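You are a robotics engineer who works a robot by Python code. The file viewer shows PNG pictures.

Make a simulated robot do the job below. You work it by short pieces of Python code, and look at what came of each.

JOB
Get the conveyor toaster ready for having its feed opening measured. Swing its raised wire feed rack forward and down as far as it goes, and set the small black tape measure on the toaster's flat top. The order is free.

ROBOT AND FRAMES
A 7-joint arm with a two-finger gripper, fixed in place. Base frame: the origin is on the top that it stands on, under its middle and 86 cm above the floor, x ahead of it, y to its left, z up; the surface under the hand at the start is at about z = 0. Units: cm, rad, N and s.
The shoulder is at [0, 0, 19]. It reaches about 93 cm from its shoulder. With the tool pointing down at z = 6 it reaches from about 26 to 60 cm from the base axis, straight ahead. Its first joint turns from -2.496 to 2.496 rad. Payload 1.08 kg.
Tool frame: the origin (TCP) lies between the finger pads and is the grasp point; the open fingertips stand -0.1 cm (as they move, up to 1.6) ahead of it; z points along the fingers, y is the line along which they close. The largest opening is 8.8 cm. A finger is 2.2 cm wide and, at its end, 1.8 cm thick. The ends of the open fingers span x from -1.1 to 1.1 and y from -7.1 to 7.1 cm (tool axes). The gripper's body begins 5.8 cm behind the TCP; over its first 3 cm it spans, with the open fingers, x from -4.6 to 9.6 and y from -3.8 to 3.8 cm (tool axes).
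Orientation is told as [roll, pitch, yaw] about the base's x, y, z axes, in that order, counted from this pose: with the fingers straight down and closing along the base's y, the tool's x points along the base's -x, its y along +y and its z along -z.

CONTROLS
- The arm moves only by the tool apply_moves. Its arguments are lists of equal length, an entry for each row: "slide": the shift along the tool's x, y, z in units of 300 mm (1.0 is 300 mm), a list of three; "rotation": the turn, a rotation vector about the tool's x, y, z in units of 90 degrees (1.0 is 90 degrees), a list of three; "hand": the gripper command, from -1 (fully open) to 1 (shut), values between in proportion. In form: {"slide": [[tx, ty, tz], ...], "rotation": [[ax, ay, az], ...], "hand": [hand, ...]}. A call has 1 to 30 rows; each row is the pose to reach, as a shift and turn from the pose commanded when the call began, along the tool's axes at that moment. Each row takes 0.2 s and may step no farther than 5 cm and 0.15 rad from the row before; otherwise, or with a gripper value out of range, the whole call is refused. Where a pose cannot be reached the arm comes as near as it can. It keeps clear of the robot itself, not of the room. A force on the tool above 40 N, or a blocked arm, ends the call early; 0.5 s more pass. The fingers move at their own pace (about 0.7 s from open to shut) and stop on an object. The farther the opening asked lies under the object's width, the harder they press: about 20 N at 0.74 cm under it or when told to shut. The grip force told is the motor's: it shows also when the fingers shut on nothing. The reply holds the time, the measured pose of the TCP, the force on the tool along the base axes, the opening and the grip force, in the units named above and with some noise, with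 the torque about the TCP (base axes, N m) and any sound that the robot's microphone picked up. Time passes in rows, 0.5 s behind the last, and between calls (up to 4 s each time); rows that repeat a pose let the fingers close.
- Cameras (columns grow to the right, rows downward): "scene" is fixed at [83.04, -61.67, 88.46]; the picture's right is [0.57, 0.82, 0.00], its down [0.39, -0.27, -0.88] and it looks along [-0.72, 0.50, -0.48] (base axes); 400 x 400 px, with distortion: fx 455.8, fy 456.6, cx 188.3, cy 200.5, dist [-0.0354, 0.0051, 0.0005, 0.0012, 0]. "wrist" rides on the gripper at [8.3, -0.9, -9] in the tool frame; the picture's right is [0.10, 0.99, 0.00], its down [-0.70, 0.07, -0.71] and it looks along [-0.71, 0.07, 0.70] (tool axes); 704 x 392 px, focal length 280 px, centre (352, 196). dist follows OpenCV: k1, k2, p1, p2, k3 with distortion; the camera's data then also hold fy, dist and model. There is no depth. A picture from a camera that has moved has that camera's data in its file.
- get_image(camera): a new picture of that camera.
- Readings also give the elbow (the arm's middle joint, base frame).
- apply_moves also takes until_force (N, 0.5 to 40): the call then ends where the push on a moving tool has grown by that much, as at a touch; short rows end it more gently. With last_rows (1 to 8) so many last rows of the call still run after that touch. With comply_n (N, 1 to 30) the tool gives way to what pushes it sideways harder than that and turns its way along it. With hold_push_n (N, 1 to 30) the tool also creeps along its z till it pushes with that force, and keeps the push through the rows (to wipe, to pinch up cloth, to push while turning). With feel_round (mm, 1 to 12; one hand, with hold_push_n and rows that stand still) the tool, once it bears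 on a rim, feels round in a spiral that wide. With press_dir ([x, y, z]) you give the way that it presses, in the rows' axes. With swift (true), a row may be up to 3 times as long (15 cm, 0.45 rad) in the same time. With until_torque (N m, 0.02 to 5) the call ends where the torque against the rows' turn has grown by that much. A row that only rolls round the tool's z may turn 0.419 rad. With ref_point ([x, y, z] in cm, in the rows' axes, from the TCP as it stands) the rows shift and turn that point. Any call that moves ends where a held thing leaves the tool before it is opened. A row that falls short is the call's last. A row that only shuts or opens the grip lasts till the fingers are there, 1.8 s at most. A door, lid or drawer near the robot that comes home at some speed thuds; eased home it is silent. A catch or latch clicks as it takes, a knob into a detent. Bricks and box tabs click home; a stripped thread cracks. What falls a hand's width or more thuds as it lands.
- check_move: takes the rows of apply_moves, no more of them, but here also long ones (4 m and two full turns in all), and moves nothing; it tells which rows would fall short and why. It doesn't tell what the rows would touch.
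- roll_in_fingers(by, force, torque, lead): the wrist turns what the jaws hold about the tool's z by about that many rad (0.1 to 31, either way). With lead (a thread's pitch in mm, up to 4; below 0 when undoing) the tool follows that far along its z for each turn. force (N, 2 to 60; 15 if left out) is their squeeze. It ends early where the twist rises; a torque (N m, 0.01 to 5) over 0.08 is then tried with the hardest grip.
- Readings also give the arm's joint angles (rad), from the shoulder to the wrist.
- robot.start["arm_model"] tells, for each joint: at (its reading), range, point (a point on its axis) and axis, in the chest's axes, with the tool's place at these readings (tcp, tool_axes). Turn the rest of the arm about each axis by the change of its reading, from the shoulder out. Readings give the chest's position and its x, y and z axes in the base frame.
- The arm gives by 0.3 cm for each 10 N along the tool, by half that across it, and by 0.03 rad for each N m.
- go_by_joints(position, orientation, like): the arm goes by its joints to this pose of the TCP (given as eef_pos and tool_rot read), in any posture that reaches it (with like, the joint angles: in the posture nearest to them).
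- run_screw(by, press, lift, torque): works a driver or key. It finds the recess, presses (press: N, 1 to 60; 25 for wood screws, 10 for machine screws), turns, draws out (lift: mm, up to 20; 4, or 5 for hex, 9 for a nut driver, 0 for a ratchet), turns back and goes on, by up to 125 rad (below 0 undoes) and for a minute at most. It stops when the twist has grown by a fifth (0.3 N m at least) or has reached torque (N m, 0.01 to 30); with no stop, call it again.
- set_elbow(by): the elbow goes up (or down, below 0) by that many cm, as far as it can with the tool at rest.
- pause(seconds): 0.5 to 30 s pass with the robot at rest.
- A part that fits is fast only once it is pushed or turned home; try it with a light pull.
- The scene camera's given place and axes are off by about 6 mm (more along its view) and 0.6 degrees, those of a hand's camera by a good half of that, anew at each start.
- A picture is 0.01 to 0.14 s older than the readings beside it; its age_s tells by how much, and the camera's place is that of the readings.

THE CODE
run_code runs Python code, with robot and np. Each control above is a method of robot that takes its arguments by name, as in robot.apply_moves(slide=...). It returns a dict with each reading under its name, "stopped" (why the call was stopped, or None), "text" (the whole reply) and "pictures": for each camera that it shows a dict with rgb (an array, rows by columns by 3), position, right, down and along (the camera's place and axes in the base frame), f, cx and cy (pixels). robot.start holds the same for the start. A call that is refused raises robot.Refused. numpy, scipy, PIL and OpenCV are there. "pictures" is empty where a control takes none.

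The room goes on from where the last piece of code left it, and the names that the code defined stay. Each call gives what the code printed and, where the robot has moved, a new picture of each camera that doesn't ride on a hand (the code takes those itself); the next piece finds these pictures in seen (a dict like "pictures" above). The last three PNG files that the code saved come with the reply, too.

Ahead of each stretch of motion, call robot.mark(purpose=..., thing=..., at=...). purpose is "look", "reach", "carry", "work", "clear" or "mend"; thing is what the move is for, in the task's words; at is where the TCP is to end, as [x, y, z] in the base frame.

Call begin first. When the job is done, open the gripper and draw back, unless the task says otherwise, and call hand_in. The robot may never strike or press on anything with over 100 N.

Request:
begin()

```text
The code runs in /workdir/runs/start0.
t: 0.0
eef_pos: [27.82, -2.89, 42.31]
tool_rot: [0.0, 0.002, 0.0]
ft_force: [-0.4, 0.7, 0.0]
moment: [-0.02, 0.01, -0.04]
width: 8.77
grip_force: 0.1
joint angles: [0.089, -0.023, 0.01, 0.407, -0.023, 0.529, -0.089]
elbow: [8.96, -1.34, 67.39]
chest position: [-0.02, 0.08, 27.55]
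chest axes: [[1.0, 0.0, 0.0], [0.0, 1.0, 0.0], [0.0, 0.0, 1.0]]
at 0 s; pictures: scene
```

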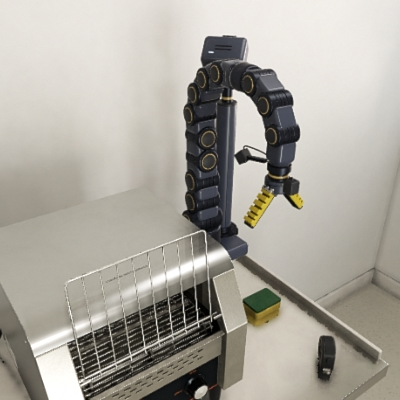

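```python
from PIL import Image
import json
print(robot.start.keys())
print(robot.start['text'])
print(robot.start['arm_model'])
s=robot.get_image(camera='scene'); w=robot.get_image(camera='wrist')
print(s['text']); print(w['text'])
S0=s['pictures']['scene']; W0=w['pictures']['wrist']
for p in (S0,W0): print({k:v for k,v in p.items() if k!='rgb'})
Image.fromarray(S0['rgb']).resize((1200,1200),Image.LANCZOS).save('s.png')
Image.fromarray(W0['rgb']).resize((1408,784),Image.LANCZOS).save('w.png')
```

```text
dict_keys(['stopped', 'text', 't', 'eef_pos', 'tool_rot', 'ft_force', 'moment', 'width', 'grip_force', 'joint angles', 'elbow', 'chest position', 'chest axes', 'pictures', 'arm_model'])
t: 0.0
eef_pos: [27.82, -2.89, 42.31]
tool_rot: [0.0, 0.002, 0.0]
ft_force: [-0.4, 0.7, 0.0]
moment: [-0.02, 0.01, -0.04]
width: 8.77
grip_force: 0.1
joint angles: [0.089, -0.023, 0.01, 0.407, -0.023, 0.529, -0.089]
elbow: [8.96, -1.34, 67.39]
chest position: [-0.02, 0.08, 27.55]
chest axes: [[1.0, 0.0, 0.0], [0.0, 1.0, 0.0], [0.0, 0.0, 1.0]]
{'at': [0.08988, -0.02304, 0.01117, 0.40649, -0.02217, 0.52831, -0.08849], 'range': [[-2.46091, 2.46091], [-0.41888, 0.64577], [-0.62832, 0.62832], [-0.29671, 0.64577], [-2.86234, 2.86234], [-0.68068, 0.68068], [-3.00197, 3.00197]], 'point': [[0.0, 0.0, -8.5], [-0.39, 0.03, 11.21], [-1.16, 0.04, 22.39], [9.14, -1.25, 39.69], [14.73, -1.75, 39.77], [27.75, -2.91, 32.25], [27.75, -2.91, 26.25]], 'axis': [[0.0, 0.0, -1.0], [0.269, 2.9879, 0.0], [1.9872, -0.1789, 0.1382], [0.3525, 3.9834, 0.0887], [0.996, -0.0885, 0.0143], [0.2654, 2.9882, -0.0002], [0.0003, -0.0001, -1.0]], 'slides': [False, False, False, False, False, False, False], 'tcp': [27.75, -2.91, 14.76], 'tool_axes': [[-1.0, 0.0001, -0.0003], [0.0001, 1.0, -0.0001], [0.0003, -0.0001, -1.0]]}
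taken
taken
{'position': array([ 83.04, -61.67,  88.46]), 'right': array([0.5729, 0.8196, 0.    ]), 'down': array([ 0.3922, -0.2741, -0.8781]), 'along': array([-0.7197,  0.503 , -0.4785]), 'f': 455.8, 'cx': 188.3, 'cy': 200.5, 'fy': 456.6, 'dist': array([-0.0354,  0.0051,  0.0005,  0.0012,  0.    ]), 'model': 'radial', 'age_s': 0.051}
{'position': array([19.4 , -3.93, 51.32]), 'right': array([-1.025e-01,  9.947e-01, -3.000e-04]), 'down': array([0.7007, 0.0725, 0.7097]), 'along': array([ 0.706 ,  0.0725, -0.7045]), 'f': 280.1, 'cx': 352.0, 'cy': 196.0, 'age_s': 0.023}
at 0 s; pictures: s.png, w.png
```

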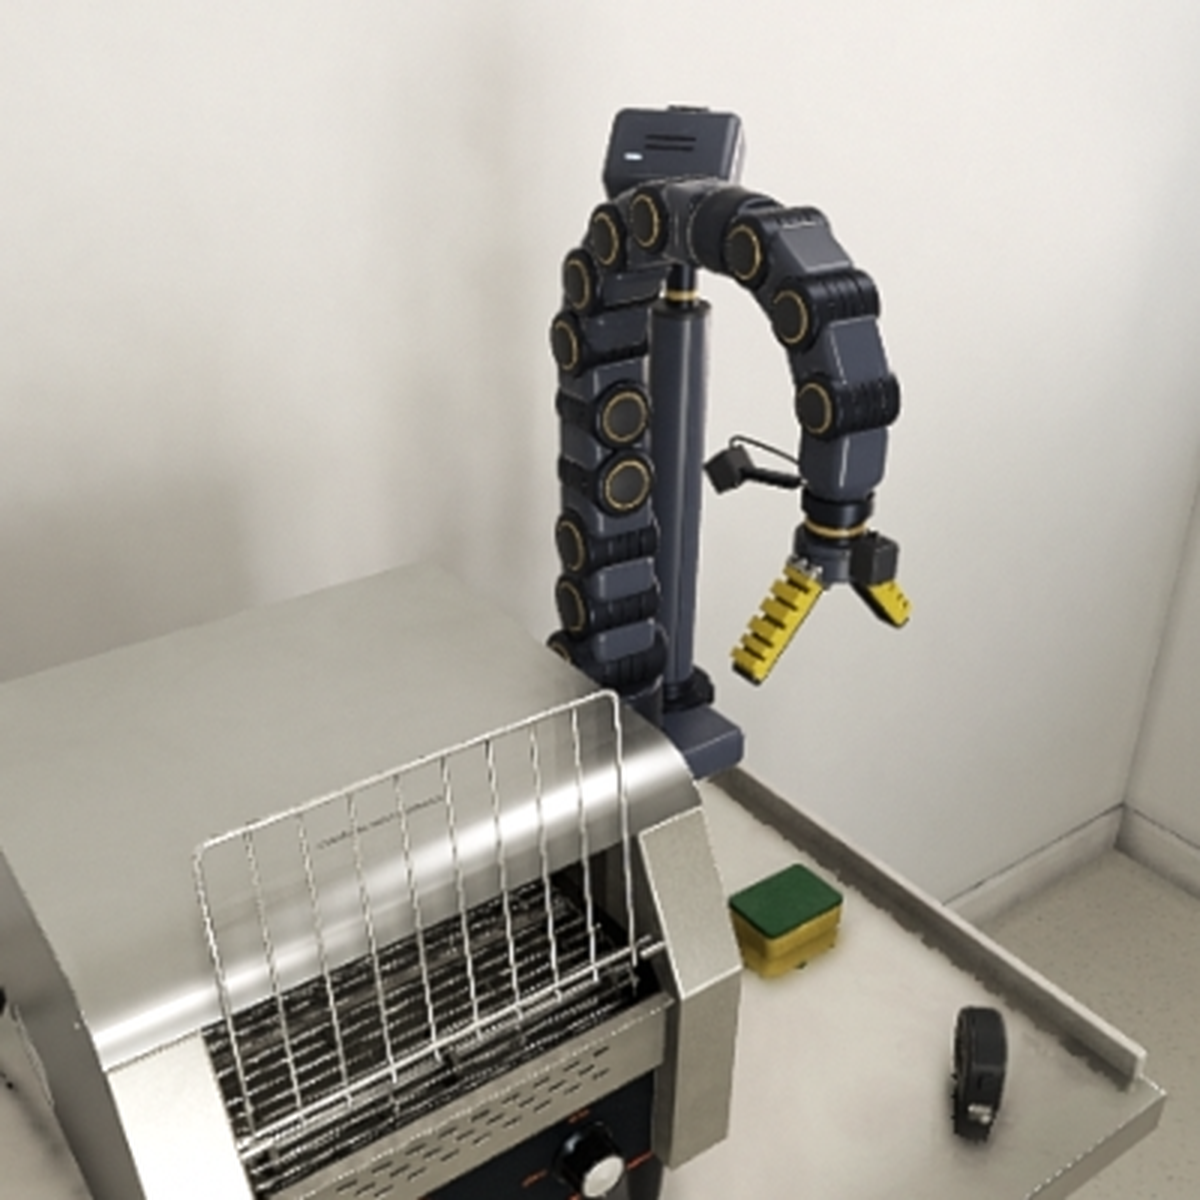

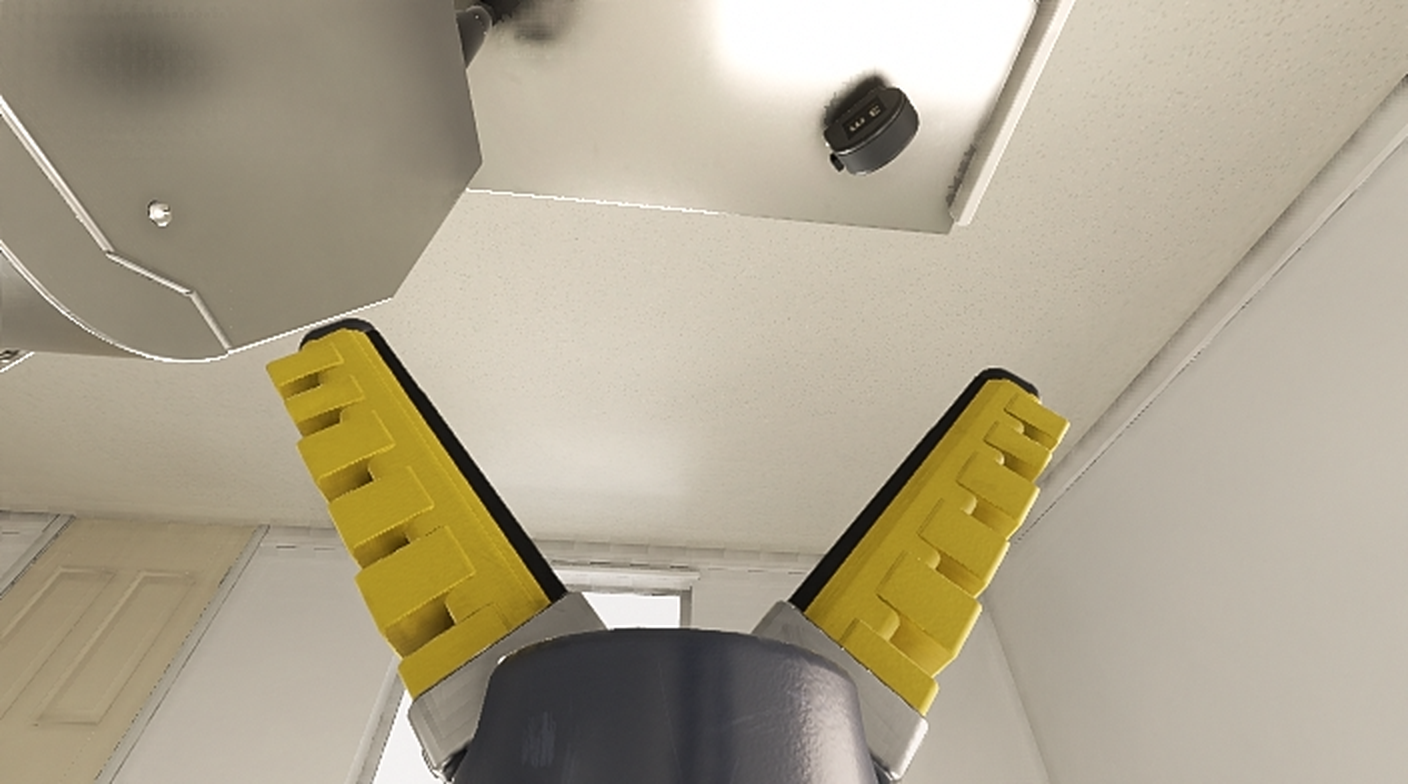

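```python
import cv2
from scipy.spatial.transform import Rotation as Rot
def ray(P,u,v):
    if 'dist' in P:
        K=np.array([[P['f'],0,P['cx']],[0,P['fy'],P['cy']],[0,0,1]])
        x,y=cv2.undistortPoints(np.array([[[u,v]]],float),K,P['dist'])[0,0]
    else:
        x=(u-P['cx'])/P['f']; y=(v-P['cy'])/P['f']
    d=P['along']+x*P['right']+y*P['down']
    return np.array(P['position'],float), d/np.linalg.norm(d)
def proj(P,X):
    X=np.atleast_2d(np.array(X,float))-P['position']
    x=X@P['right']/(X@P['along']); y=X@P['down']/(X@P['along'])
    if 'dist' in P:
        k1,k2,p1,p2,k3=P['dist']; r=x*x+y*y
        xx=x*(1+k1*r+k2*r*r)+2*p1*x*y+p2*(r+2*x*x); yy=y*(1+k1*r+k2*r*r)+p1*(r+2*y*y)+2*p2*x*y
        return np.c_[P['cx']+P['f']*xx,P['cy']+P['fy']*yy]
    return np.c_[P['cx']+P['f']*x,P['cy']+P['f']*y]
def onz(P,u,v,z):
    o,d=ray(P,u,v); return o+d*(z-o[2])/d[2]
def tri(*obs):
    A=np.zeros((3,3));b=np.zeros(3);R=[]
    for P,u,v in obs:
        o,d=ray(P,u,v);M=np.eye(3)-np.outer(d,d);A+=M;b+=M@o;R.append((o,M))
    X=np.linalg.solve(A,b); return X,[round(float(np.linalg.norm(M@(X-o))),2) for o,M in R]
from PIL import ImageDraw
def crop(P,box,sc,name,pts=None,gamma=1.0):
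    a=P['rgb']
    if gamma!=1: a=(255*(a/255.)**gamma).astype(np.uint8)
    im=Image.fromarray(a).crop(box).resize(((box[2]-box[0])*sc,(box[3]-box[1])*sc),Image.BICUBIC)
    d=ImageDraw.Draw(im)
    st=10 if sc>=5 else 20
    for u in range((box[0]//st+1)*st,box[2],st):
        x=(u-box[0]+.5)*sc; d.line([x,0,x,8],fill='red'); d.text((x+2,8),str(u),fill='red')
    for v in range((box[1]//st+1)*st,box[3],st):
        y=(v-box[1]+.5)*sc; d.line([0,y,8,y],fill='red'); d.text((10,y-4),str(v),fill='red')
    if pts is not None:
        for u,v in proj(P,pts):
            x=(u-box[0]+.5)*sc;y=(v-box[1]+.5)*sc; d.ellipse([x-2,y-2,x+2,y+2],fill='magenta')
    im.save(name)
np.set_printoptions(precision=2,suppress=True)
print('tape',tri((S0,326,355),(W0,436,64)))
print('table corner',tri((S0,388,364),(W0,475,116)))
print('side corner A',tri((S0,233,269.5),(W0,114.5,175.5)))
print('side corner B',tri((S0,247,322),(W0,196,148.5)))
print('side corner C',tri((S0,242,379),(W0,241,80)))
crop(S0,(0,180,260,400),5,'a.png')
crop(S0,(290,320,370,400),10,'b.png',gamma=.6)
crop(W0,(390,20,480,110),10,'c.png',gamma=.6)
```

```text
tape (array([36.36, 12.67,  0.52]), [0.15, 0.15])
table corner (array([46.32, 24.68, -1.47]), [0.18, 0.18])
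side corner A (array([ 32.79, -17.24,  37.99]), [0.48, 0.48])
side corner B (array([ 37.39, -17.14,  28.71]), [0.46, 0.46])
side corner C (array([ 37.19, -17.03,  13.14]), [0.49, 0.49])
at 0 s; pictures: a.png, b.png, c.png
```

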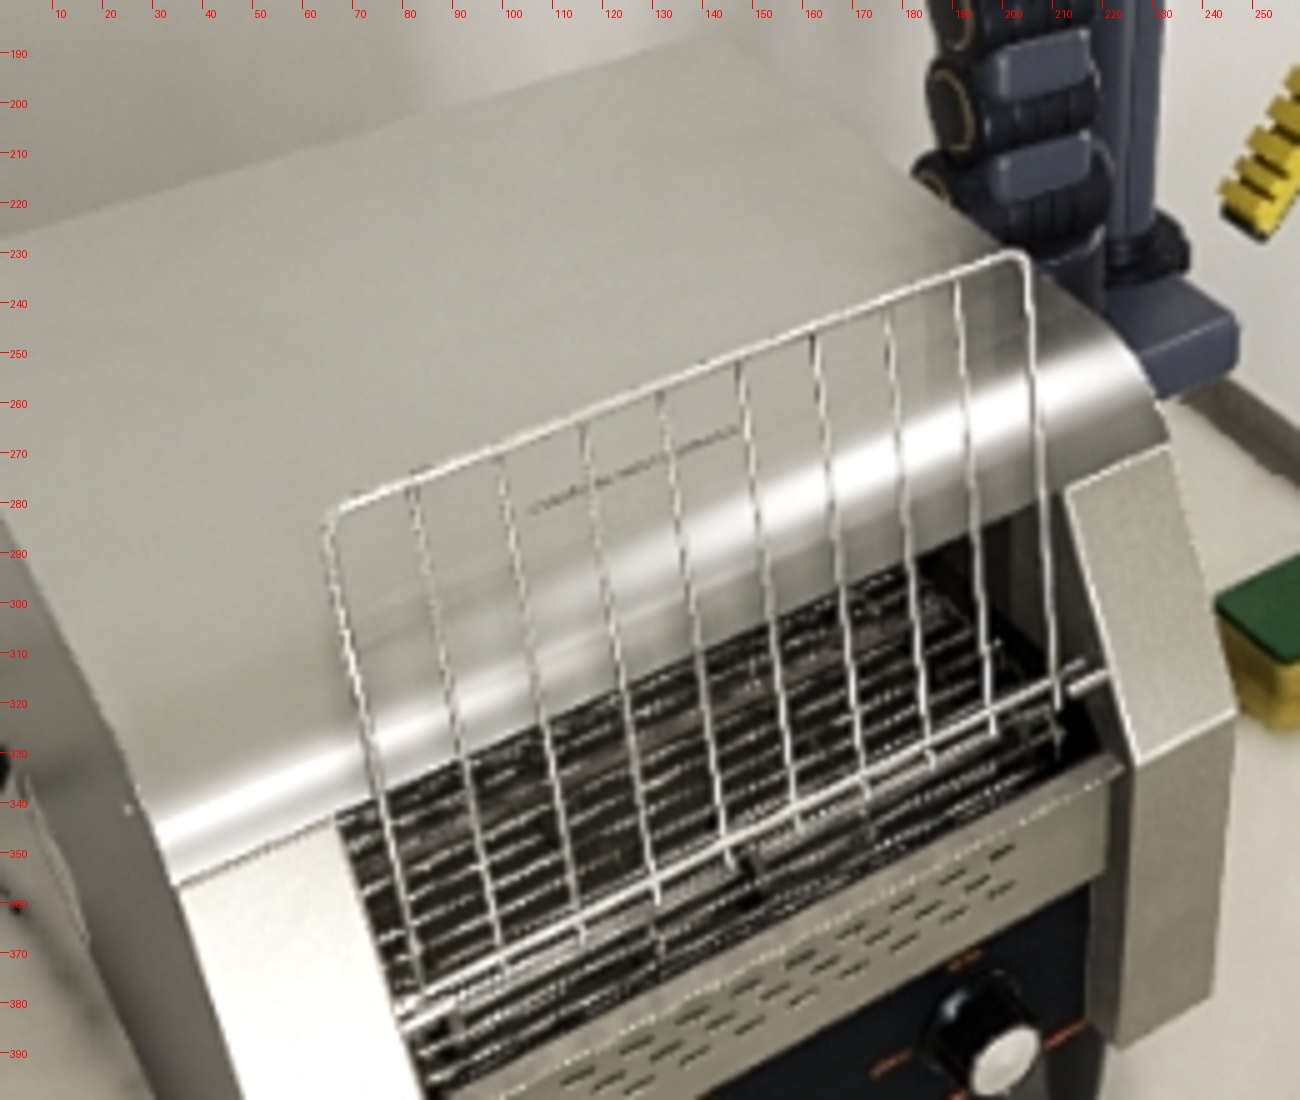

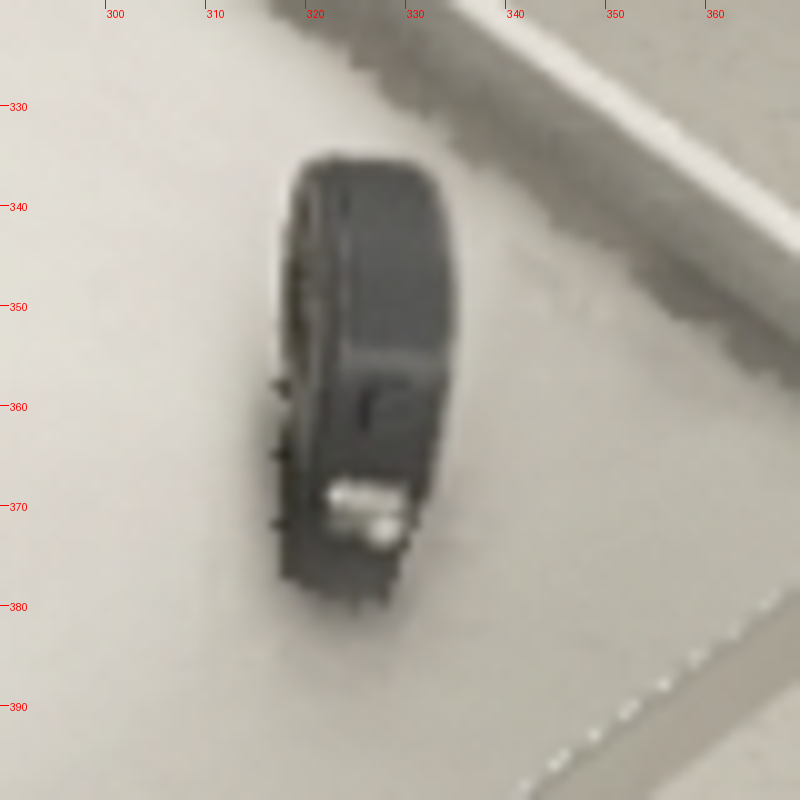

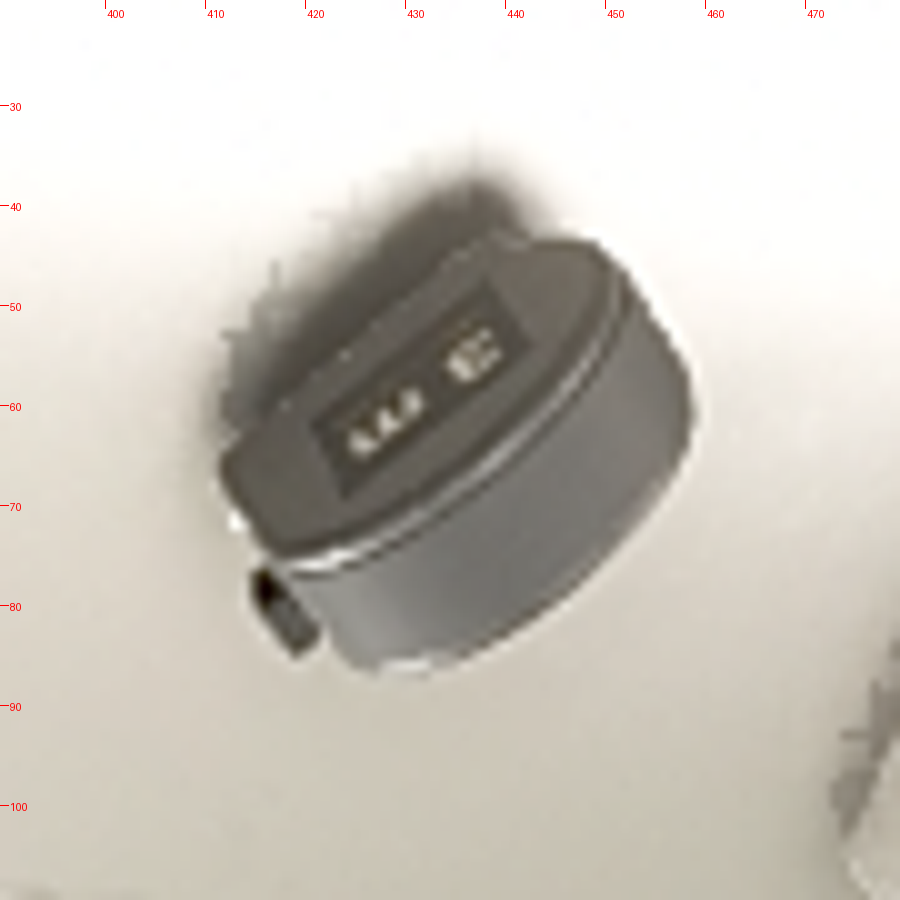

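```python
for n,(u,v),z in [('A',(233,268.5),38),('A in',(212.5,277),38),('A left in',(66,343),38),('A left',(34.5,356),38),('B',(246.5,322),28.7),('B in',(227,332),28.7),('C',(242,378),13.1),('Cin',(223,389),13.1)]:
    print(n,onz(S0,u,v,z))
for z in (40,42,44):
  print(z,[onz(S0,u,v,z) for u,v in [(143,186),(0,227),(0,280),(185,215),(205,232)]])
for z in (44,46,48,50):
  print('rack top',z,[onz(S0,u,v,z) for u,v in [(204,229.5),(64,282)]])
for z in (26,28,30,32):
  print('hinge',z,[onz(S0,u,v,z) for u,v in [(211,318),(84,382)]])
crop(W0,(0,0,280,200),5,'a.png')
crop(S0,(220,130,330,240),9,'b.png',pts=[[27.8,-2.9,42.3],[27.8,-7.3,42.4],[27.8,1.5,42.4],[19.4,-3.93,51.32]])
crop(S0,(160,220,260,400),7,'c.png')
```

```text
A [ 32.94 -16.74  38.  ]
A in [ 32.76 -21.3   38.  ]
A left in [ 32.77 -48.59  38.  ]
A left [ 32.57 -53.28  38.  ]
B [ 37.61 -16.83  28.7 ]
B in [ 37.51 -21.38  28.7 ]
C [ 37.29 -16.46  13.1 ]
Cin [ 37.16 -21.28  13.1 ]
40 [array([ -1.83, -15.4 ,  40.  ]), array([ -2.52, -48.33,  40.  ]), array([ 14.88, -52.98,  40.  ]), array([ 14.96, -14.93,  40.  ]), array([ 22.66, -15.45,  40.  ])]
42 [array([  1.67, -17.31,  42.  ]), array([  1.01, -48.88,  42.  ]), array([ 17.7 , -53.34,  42.  ]), array([ 17.77, -16.86,  42.  ]), array([ 25.15, -17.36,  42.  ])]
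44 [array([  5.17, -19.22,  44.  ]), array([  4.54, -49.43,  44.  ]), array([ 20.51, -53.7 ,  44.  ]), array([ 20.58, -18.79,  44.  ]), array([ 27.65, -19.27,  44.  ])]
rack top 44 [array([ 26.86, -18.91,  44.  ]), array([ 26.66, -45.64,  44.  ])]
rack top 46 [array([ 29.39, -20.84,  46.  ]), array([ 29.19, -46.36,  46.  ])]
rack top 48 [array([ 31.92, -22.76,  48.  ]), array([ 31.73, -47.08,  48.  ])]
rack top 50 [array([ 34.45, -24.68,  50.  ]), array([ 34.26, -47.8 ,  50.  ])]
hinge 26 [array([ 30.76, -19.74,  26.  ]), array([ 30.75, -46.31,  26.  ])]
hinge 28 [array([ 32.43, -21.09,  28.  ]), array([ 32.43, -46.81,  28.  ])]
hinge 30 [array([ 34.11, -22.43,  30.  ]), array([ 34.1, -47.3,  30. ])]
hinge 32 [array([ 35.78, -23.77,  32.  ]), array([ 35.77, -47.79,  32.  ])]
at 0 s; pictures: a.png, b.png, c.png
```

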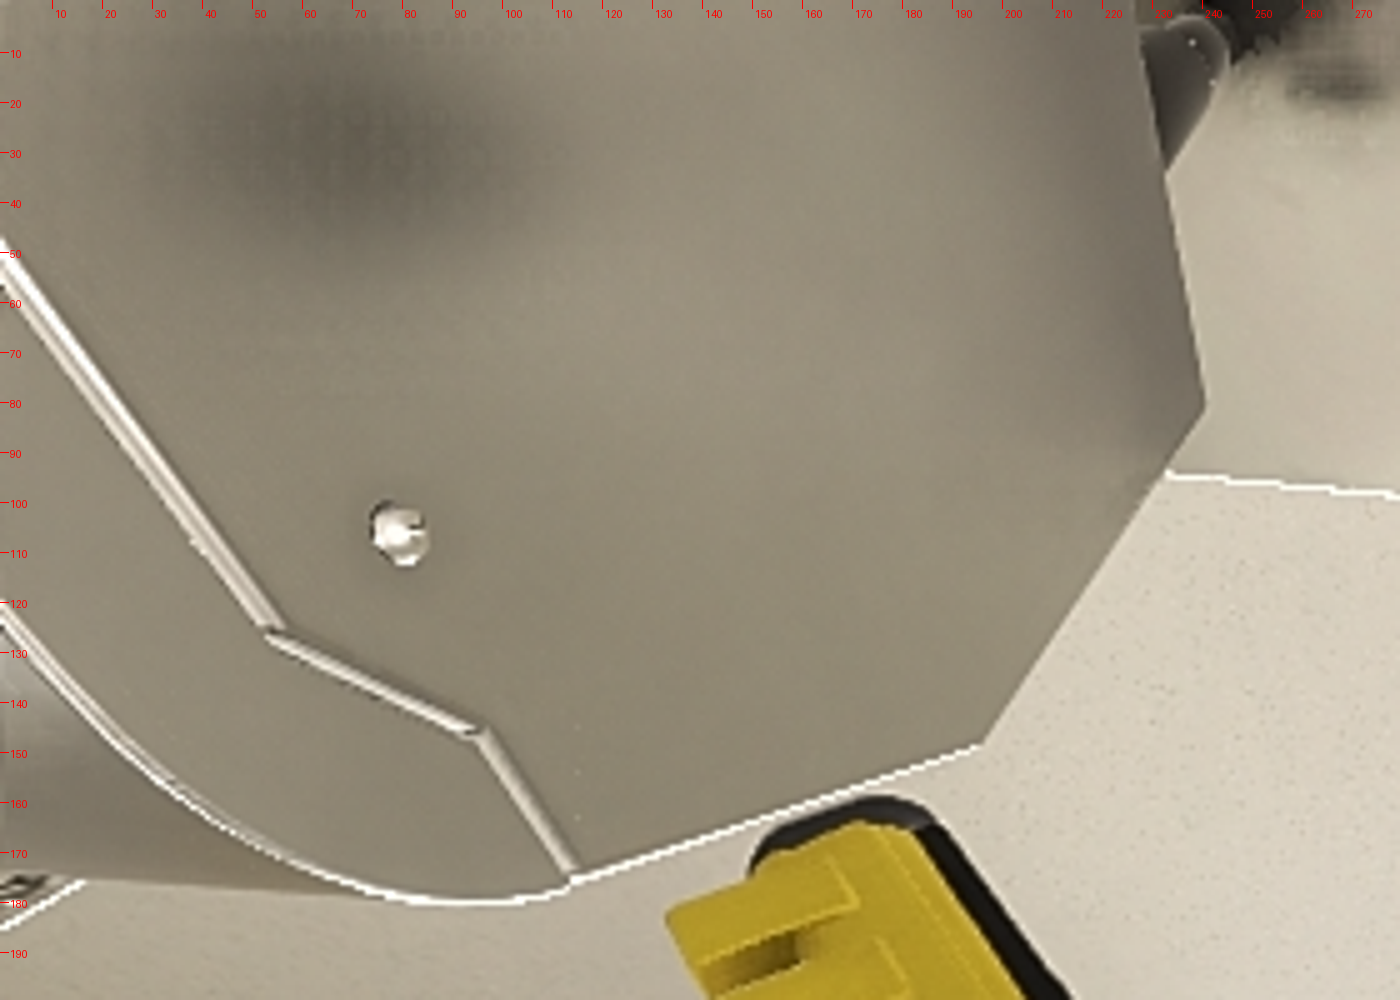

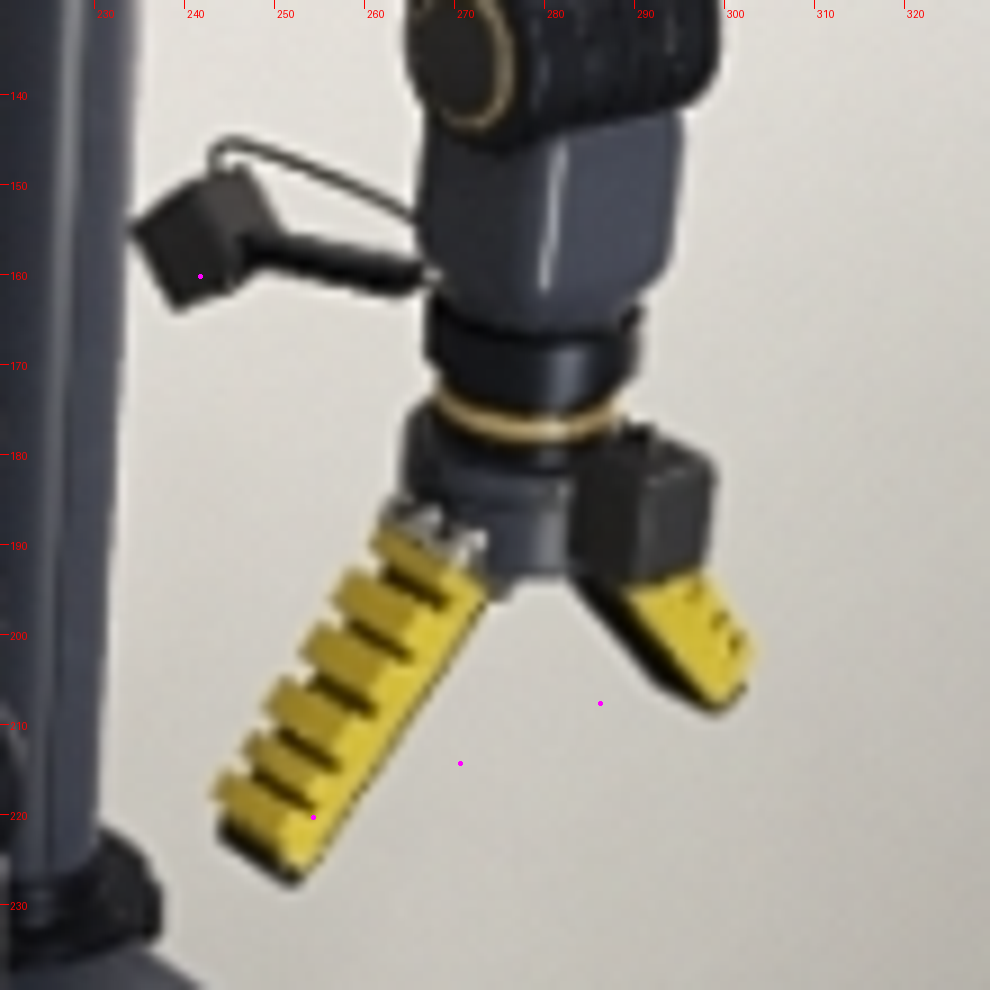

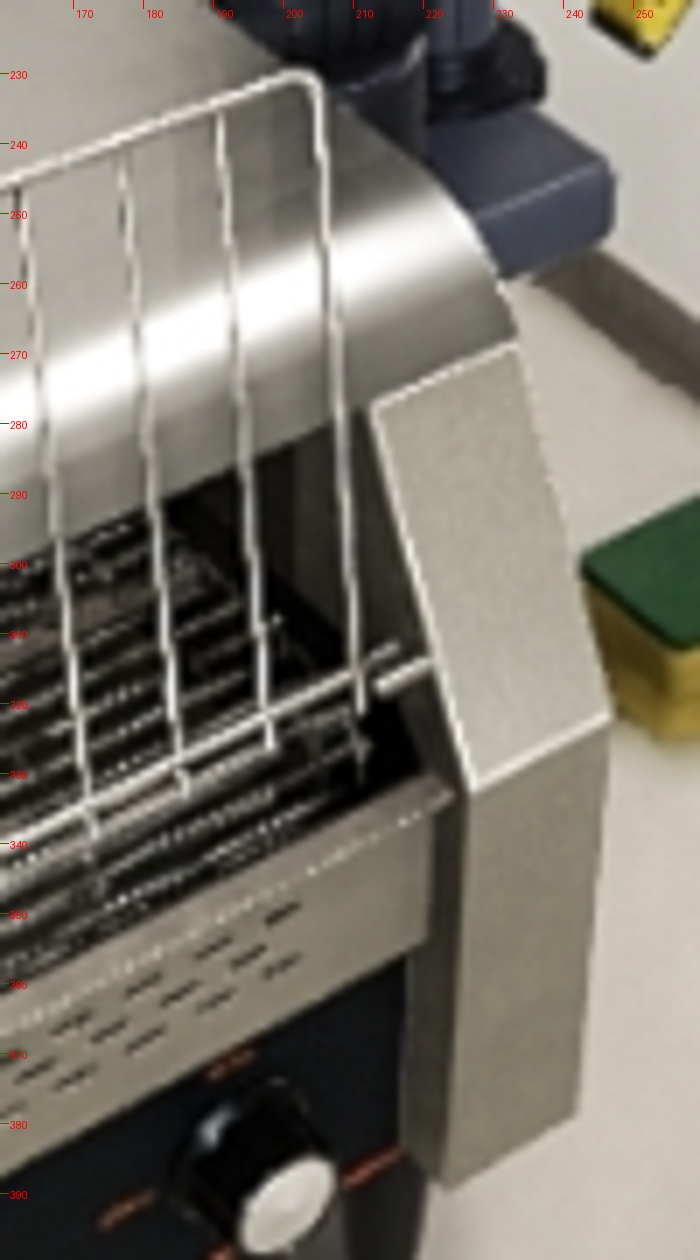

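```python
a=onz(W0,412,65,0);b=onz(W0,440,42.5,0);print(a,b,np.degrees(np.arctan2(*(b-a)[[1,0]])))
for z in (2.5,3,3.5):
    print('label',z,onz(W0,432,58.5,z),onz(W0,424,69,z),onz(W0,443,54,z))
for z in (5,6):
    print('top',z,onz(W0,438,66,z),onz(W0,447,78,z),onz(W0,442,71,z))
print('scene base',onz(S0,318,377,0),onz(S0,328,379.5,0))
print('table corner', onz(S0,388,364,0),onz(W0,475,116,0))
print('sponge',onz(S0,255,326,0),onz(S0,279,315,0),onz(S0,246,316,0))
print('lip',onz(W0,475,104,0),onz(W0,518,0,0), onz(S0,377,363,0),onz(S0,240,264,0))
R0=np.diag([-1.,1,-1])
def Rof(rpy): return Rot.from_euler('xyz',rpy).as_matrix()@R0
def rpyof(R): return Rot.from_matrix(R@R0.T).as_euler('xyz')
import inspect
print([m for m in dir(robot) if not m.startswith('_')])
```

```text
[37.04  8.53  0.  ] [33.   12.27  0.  ] 137.20257956046345
label 2.5 [34.83 10.95  2.5 ] [36.62 10.12  2.5 ] [33.96 12.53  2.5 ]
label 3 [34.67 10.8   3.  ] [36.44  9.97  3.  ] [33.81 12.36  3.  ]
label 3.5 [34.51 10.65  3.5 ] [36.26  9.83  3.5 ] [33.66 12.19  3.5 ]
top 5 [35.05 11.49  5.  ] [36.76 13.58  5.  ] [35.74 12.39  5.  ]
top 6 [34.71 11.16  6.  ] [36.38 13.2   6.  ] [35.39 12.03  6.  ]
scene base [39.57  6.38 -0.  ] [41.44  7.75  0.  ]
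table corner [46.94 23.5   0.  ] [45.47 23.71 -0.  ]
sponge [18.26  5.57  0.  ] [18.93 13.92  0.  ] [13.94  6.14  0.  ]
lip [42.98 22.64 -0.  ] [26.02 22.18  0.  ] [45.16 21.55  0.  ] [-5.33 20.48  0.  ]
['Refused', 'start']
at 0 s; pictures: none, as the robot has not moved
```

```python
from scipy.spatial.transform import Slerp
from scipy.interpolate import CubicSpline
cmd={'p':np.array([27.78,-2.9,42.31]),'R':Rof([0,0,0]),'h':-1.0}
LOG=[]
def rows(poses):
    p0,Rc=cmd['p'],cmd['R']
    sl=[(Rc.T@(np.array(p)-p0)/30).tolist() for p,R,h in poses]
    ro=[(Rot.from_matrix(Rc.T@R).as_rotvec()/(np.pi/2)).tolist() for p,R,h in poses]
    return dict(slide=sl,rotation=ro,hand=[float(h) for p,R,h in poses])
def run(poses,**kw):
    r=robot.apply_moves(**rows(poses),**kw)
    if r['stopped']:
        cmd['p']=np.array(r['eef_pos']);cmd['R']=Rof(r['tool_rot'])
    else:
        cmd['p']=np.array(poses[-1][0],float);cmd['R']=poses[-1][1]
    cmd['h']=poses[-1][2]
    LOG.append(r);print(r['text']);return r
def ease(n):
    t=np.arange(1,n+1)/n; return (1-np.cos(np.pi*t))/2
def line(p,R,h,n,start=None):
    p0,Ra,h0=start or (cmd['p'],cmd['R'],cmd['h'])
    sl=Slerp([0,1],Rot.from_matrix([Ra,R]))
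    return [(p0+(np.array(p)-p0)*s,sl(min(s,1)).as_matrix(),h0+(h-h0)*s) for s in ease(n)]
def fk(q):
    R=Rot.from_rotvec([0,0,-q[0]]).as_matrix();p=np.array([0,0,27.55]);P=[p]
    def rot(ax,a): return Rot.from_rotvec(np.array(ax,float)*a).as_matrix()
    seq=[([0,1,0],q[1],5.6)]*3+[([1,0,0],q[2],5.6)]*2+[([0,1,0],q[3],5.6)]*4+[([0,0,1],q[4],5.37)]+[([0,1,0],q[5],5.6)]*2+[([0,1,0],q[5],6.0),([0,0,1],q[6],11.5)]
    for ax,a,L in seq:
        R=R@rot(ax,a);p=p+R[:,2]*L;P.append(p)
    return p,R,np.array(P)
print(fk(robot.start['arm_model']['at'])[:2])
Rg=Rof([0,0,np.radians(-43)])
P1=line([35.7,11.8,13],Rg,-1,13)
print(robot.check_move(**rows(P1+[([35.7,11.8,3.2],Rg,-1)]))['text'])
robot.mark(purpose='reach',thing='tape measure',at=[35.7,11.8,3.2])
r=run(P1)
W1=robot.get_image(camera='wrist')['pictures']['wrist'];S1=robot.get_image(camera='scene')['pictures']['scene']
print(fk(r['joint angles'])[:2])
crop(W1,(0,0,704,392),2,'a.png',pts=[[35.7,11.8,6],[35.7,11.8,3]],gamma=.7)
```

```text
(array([27.73, -2.91, 42.25]), array([[-1.,  0., -0.],
       [ 0.,  1.,  0.],
       [ 0.,  0., -1.]]))
every row is in reach
t: 3.0
eef_pos: [35.62, 11.72, 12.92]
tool_rot: [-0.002, 0.002, -0.751]
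ft_force: [-0.1, -0.4, 0.7]
moment: [0.03, -0.01, 0.01]
width: 8.77
grip_force: 0.1
joint angles: [-0.215, 0.213, -0.182, 0.489, 0.536, 0.197, 0.728]
elbow: [26.06, 11.94, 50.05]
joints allow a turn about the tool's z of: [2.443, -4.712]
chest position: [-0.02, 0.08, 27.55]
chest axes: [[1.0, 0.0, 0.0], [0.0, 1.0, 0.0], [0.0, 0.0, 1.0]]
(array([35.5 , 11.61, 12.73]), array([[-0.73,  0.68, -0.01],
       [ 0.68,  0.73, -0.  ],
       [ 0.  , -0.01, -1.  ]]))
at 3 s; pictures: scene, a.png
```

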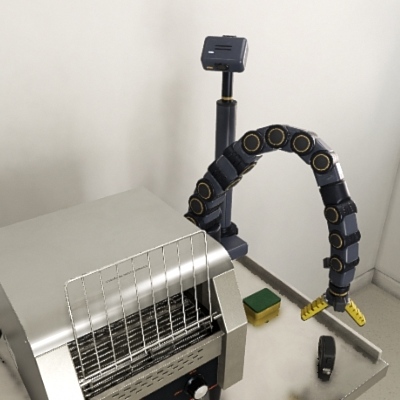

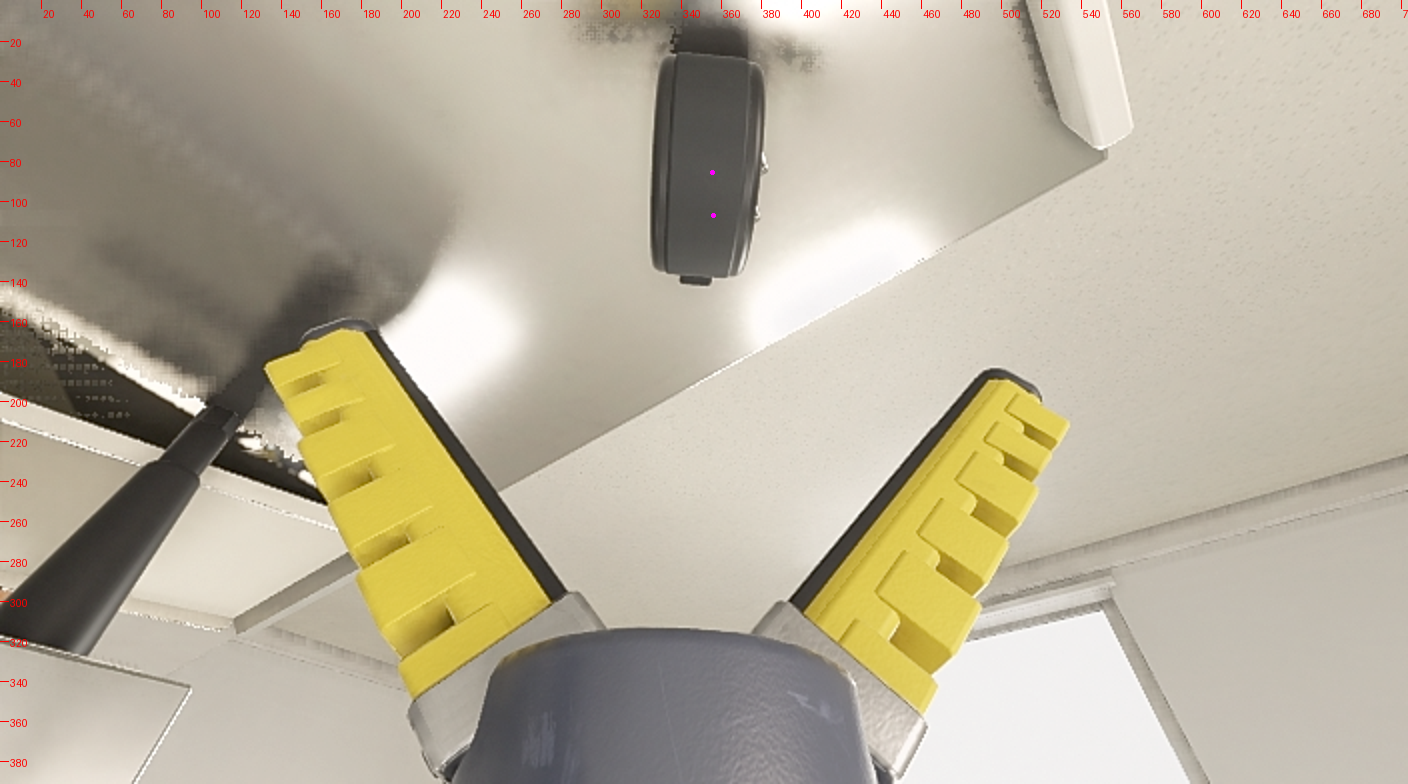

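```python
print('button',tri((W0,418,80.5),(W1,347,139)))
print('table corner',tri((W0,475,116),(W1,553,78)))
o,d1=ray(W1,356,27);_,d2=ray(W1,348,137)
half=np.arccos(d1@d2)/2;dm=(d1+d2)/np.linalg.norm(d1+d2)
for zc in (2.8,3,3.2,3.5):
    t=(zc-o[2])/dm[2];print(zc,o+dm*t,t*np.sin(half))
for u,v,z in [(329,32,3.5),(325,90,6),(325,130,5.2),(381,35,3.5),(378,92,6),(371,134,5.2)]:
    X=onz(W1,u,v,z);print(X,Rg.T@(X-cmd['p']))
crop(W1,(290,0,420,160),7,'a.png',gamma=.6)
crop(S1,(260,240,400,400),7,'b.png',gamma=.7,pts=[cmd['p']])
```

```text
button (array([38.04,  9.18,  4.17]), [0.06, 0.06])
table corner (array([45.4 , 23.64,  0.11]), [0.01, 0.01])
2.8 [35.58 11.53  2.8 ] 3.4945668162176893
3 [35.51 11.58  3.  ] 3.45807003484727
3.2 [35.44 11.64  3.2 ] 3.4215732534768506
3.5 [35.34 11.72  3.5 ] 3.366828081421221
[31.98 12.58  3.5 ] [ 3.25 -1.97  9.5 ]
[33.74 10.98  6.  ] [ 0.87 -1.94  7.  ]
[36.11  8.85  5.2 ] [-2.31 -1.88  7.8 ]
[33.95 14.93  3.5 ] [3.41 1.1  9.5 ]
[35.7  13.39  6.  ] [1.08 1.16 7.  ]
[38.26 11.19  5.2 ] [-2.29  1.3   7.8 ]
at 3 s; pictures: a.png, b.png
```

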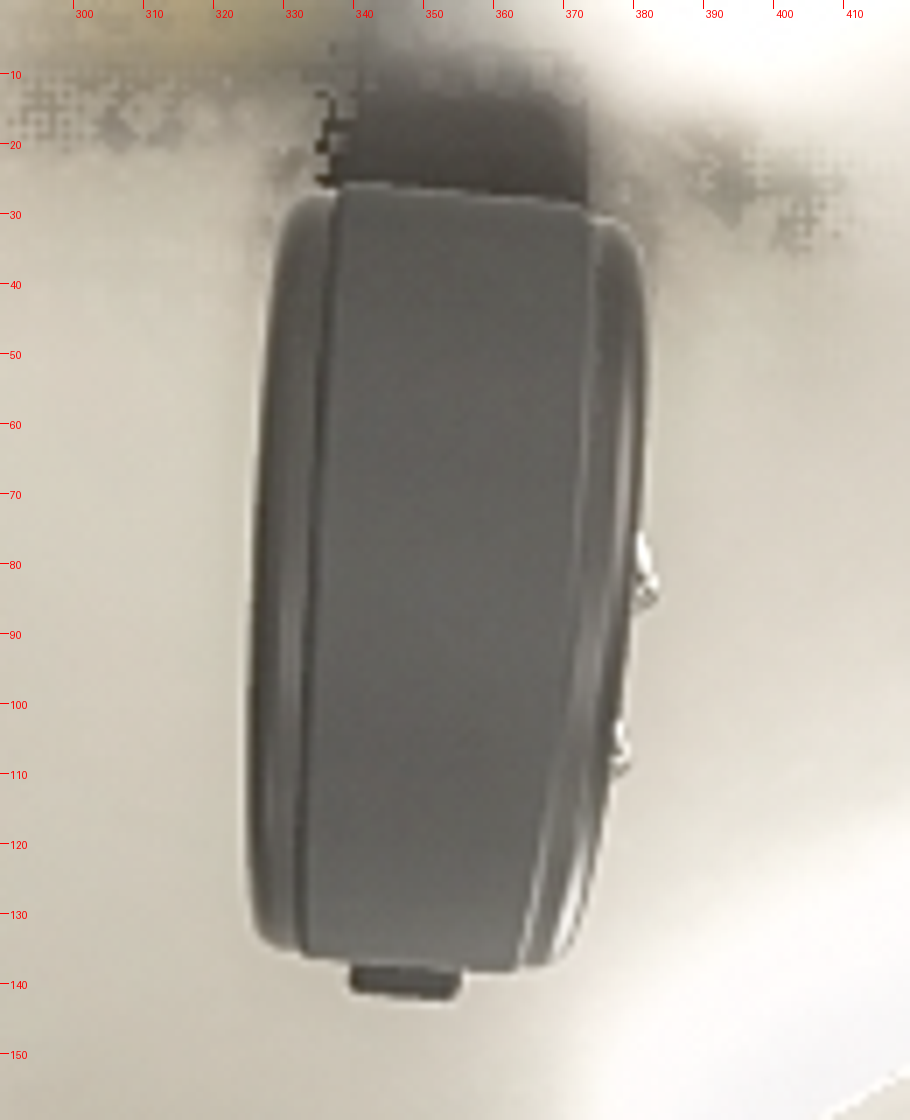

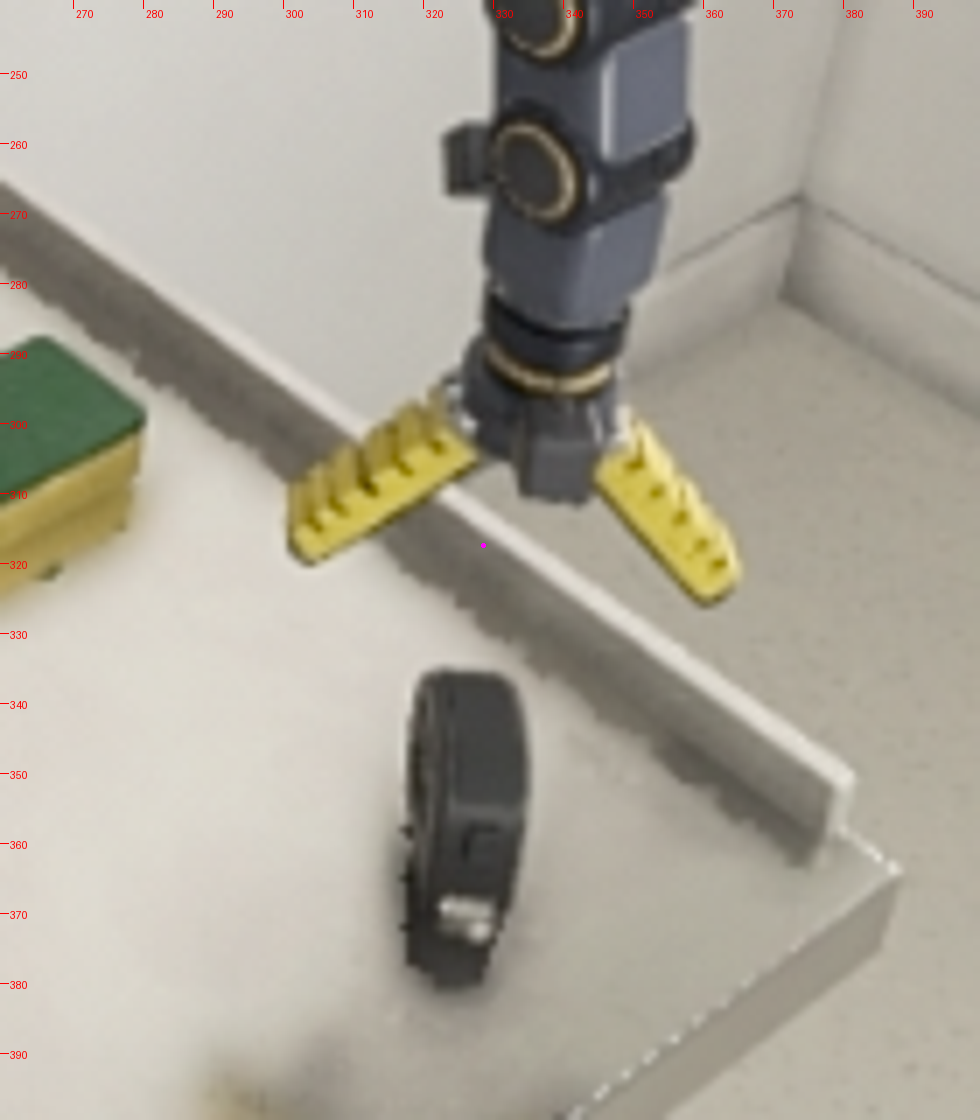

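```python
Rg=Rof([0,0,np.radians(-42)])
pg=np.array([35.55,11.6,3.6])
P=line(pg,Rg,-0.6,6)+[(pg,Rg,1.0)]
r=run(P)
W2=robot.get_image(camera='wrist')['pictures']['wrist']
crop(W2,(0,0,704,392),2,'a.png',gamma=.7)
```

```text
t: 5.3
eef_pos: [35.44, 11.65, 3.67]
tool_rot: [-0.004, 0.001, -0.735]
ft_force: [-0.7, -0.5, 4.5]
moment: [-0.04, 0.02, 0.0]
width: 2.69
grip_force: 22.8
joint angles: [-0.241, 0.302, -0.127, 0.487, 0.529, 0.105, 0.672]
elbow: [30.41, 11.71, 42.85]
joints allow a turn about the tool's z of: [2.618, -4.712]
chest position: [-0.02, 0.08, 27.55]
chest axes: [[1.0, 0.0, 0.0], [0.0, 1.0, 0.0], [0.0, 0.0, 1.0]]
at 5 s; pictures: scene, a.png
```

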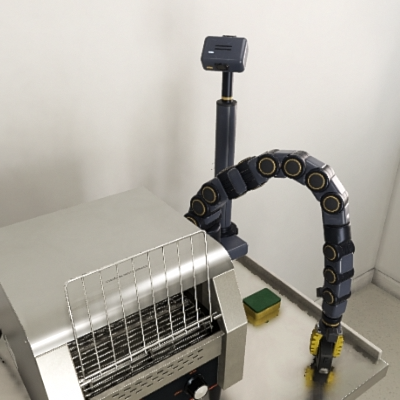

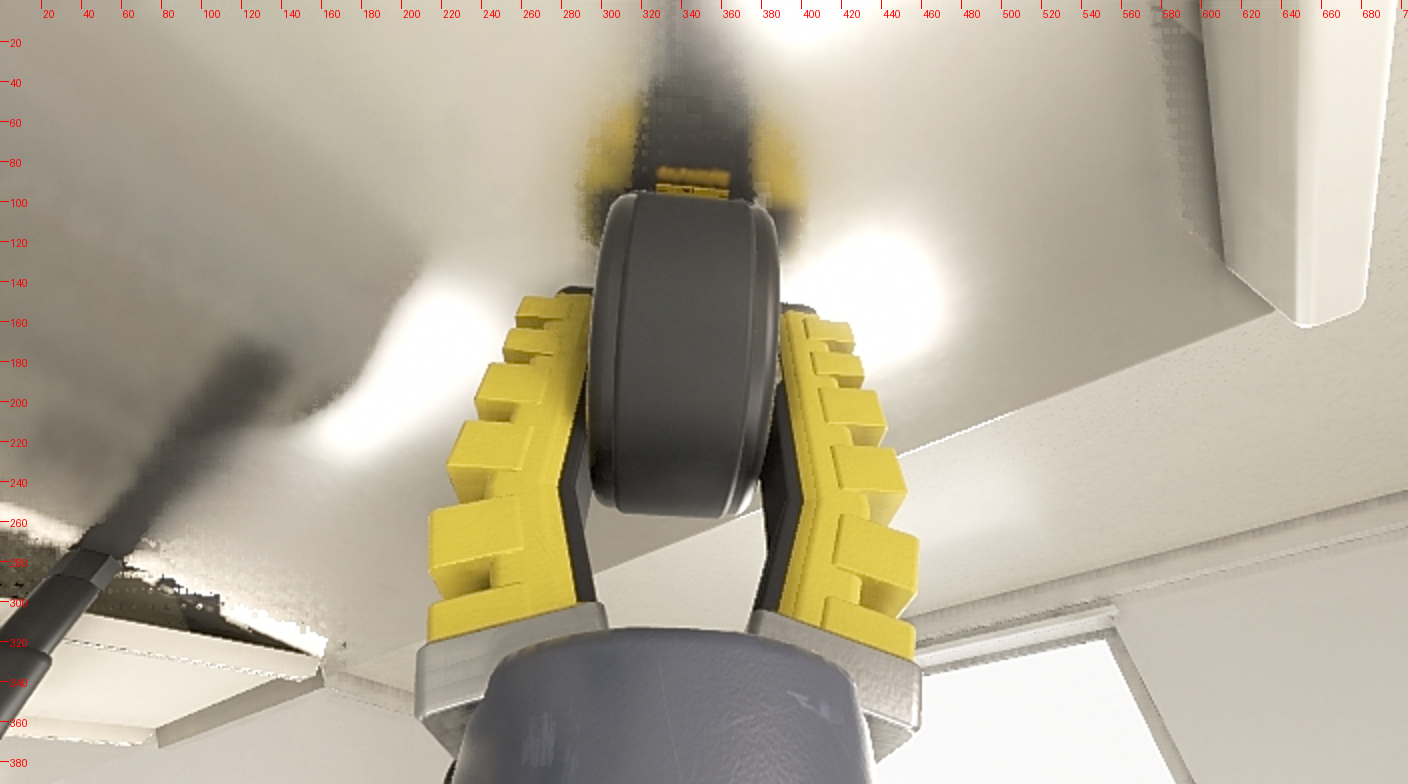

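```python
def curve(pts,n,ramp=.25):
    pts=np.array(pts,float);d=np.r_[0,np.cumsum(np.linalg.norm(np.diff(pts,axis=0),axis=1))]
    cs=CubicSpline(d,pts,bc_type='natural');u=np.linspace(0,d[-1],600);X=cs(u)
    L=np.r_[0,np.cumsum(np.linalg.norm(np.diff(X,axis=0),axis=1))]
    t=np.linspace(0,1,1001);v=np.minimum(1,np.minimum(t,1-t)/ramp);v=np.sin(v*np.pi/2);s=np.cumsum(v);s/=s[-1]
    ss=np.interp(np.arange(1,n+1)/n,t,s)
    return cs(np.interp(ss*L[-1],L,u)),ss
X,ss=curve([cmd['p'],[35.3,11.2,13],[32.5,4,37],[27,-8,49.5],[19.5,-21,51],[13.5,-31,48.5]],24)
print(X, np.linalg.norm(np.diff(X,axis=0),axis=1).max())
P=[(x,Rg,1.0) for x in X]
c=robot.check_move(**rows(P+[([13.5,-31,45],Rg,1)]))['text'];print(c)
if 'every row is in reach' in c:
    robot.mark(purpose='carry',thing='tape measure',at=[13.5,-31,45.6])
    r=run(P)
    W3=robot.get_image(camera='wrist')['pictures']['wrist'];S3=robot.get_image(camera='scene')['pictures']['scene']
    crop(W3,(0,0,704,392),2,'a.png',pts=[[32,-22.8,48.1],[32,-47.1,48.1]])
    crop(S3,(0,0,400,400),3,'b.png')
```

```text
[[ 35.54  11.59   4.15]
 [ 35.51  11.55   5.72]
 [ 35.45  11.48   8.22]
 [ 35.36  11.32  11.46]
 [ 35.2   10.97  15.23]
 [ 34.96  10.36  19.23]
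 [ 34.63   9.5   23.22]
 [ 34.2    8.36  27.13]
 [ 33.66   6.96  30.95]
 [ 33.01   5.28  34.63]
 [ 32.23   3.32  38.14]
 [ 31.31   1.1   41.46]
 [ 30.21  -1.43  44.49]
 [ 28.89  -4.27  47.13]
 [ 27.31  -7.42  49.21]
 [ 25.46 -10.82  50.55]
 [ 23.46 -14.33  51.2 ]
 [ 21.38 -17.86  51.29]
 [ 19.31 -21.32  50.95]
 [ 17.39 -24.51  50.33]
 [ 15.77 -27.22  49.63]
 [ 14.53 -29.28  49.02]
 [ 13.76 -30.57  48.63]
 [ 13.5  -31.    48.5 ]] 4.098713252557615
every row is in reach
t: 10.5
eef_pos: [13.54, -31.03, 48.41]
tool_rot: [-0.002, -0.001, -0.735]
ft_force: [0.0, 0.0, -1.8]
moment: [-0.01, -0.01, -0.02]
width: 2.62
grip_force: 21.9
joint angles: [0.672, 0.044, 0.229, 0.232, -0.508, 0.672, -0.236]
elbow: [2.71, -15.68, 66.61]
joints allow a turn about the tool's z of: [3.491, -2.793]
chest position: [-0.02, 0.08, 27.55]
chest axes: [[1.0, 0.0, 0.0], [0.0, 1.0, 0.0], [0.0, 0.0, 1.0]]
at 11 s; pictures: scene, a.png, b.png
```

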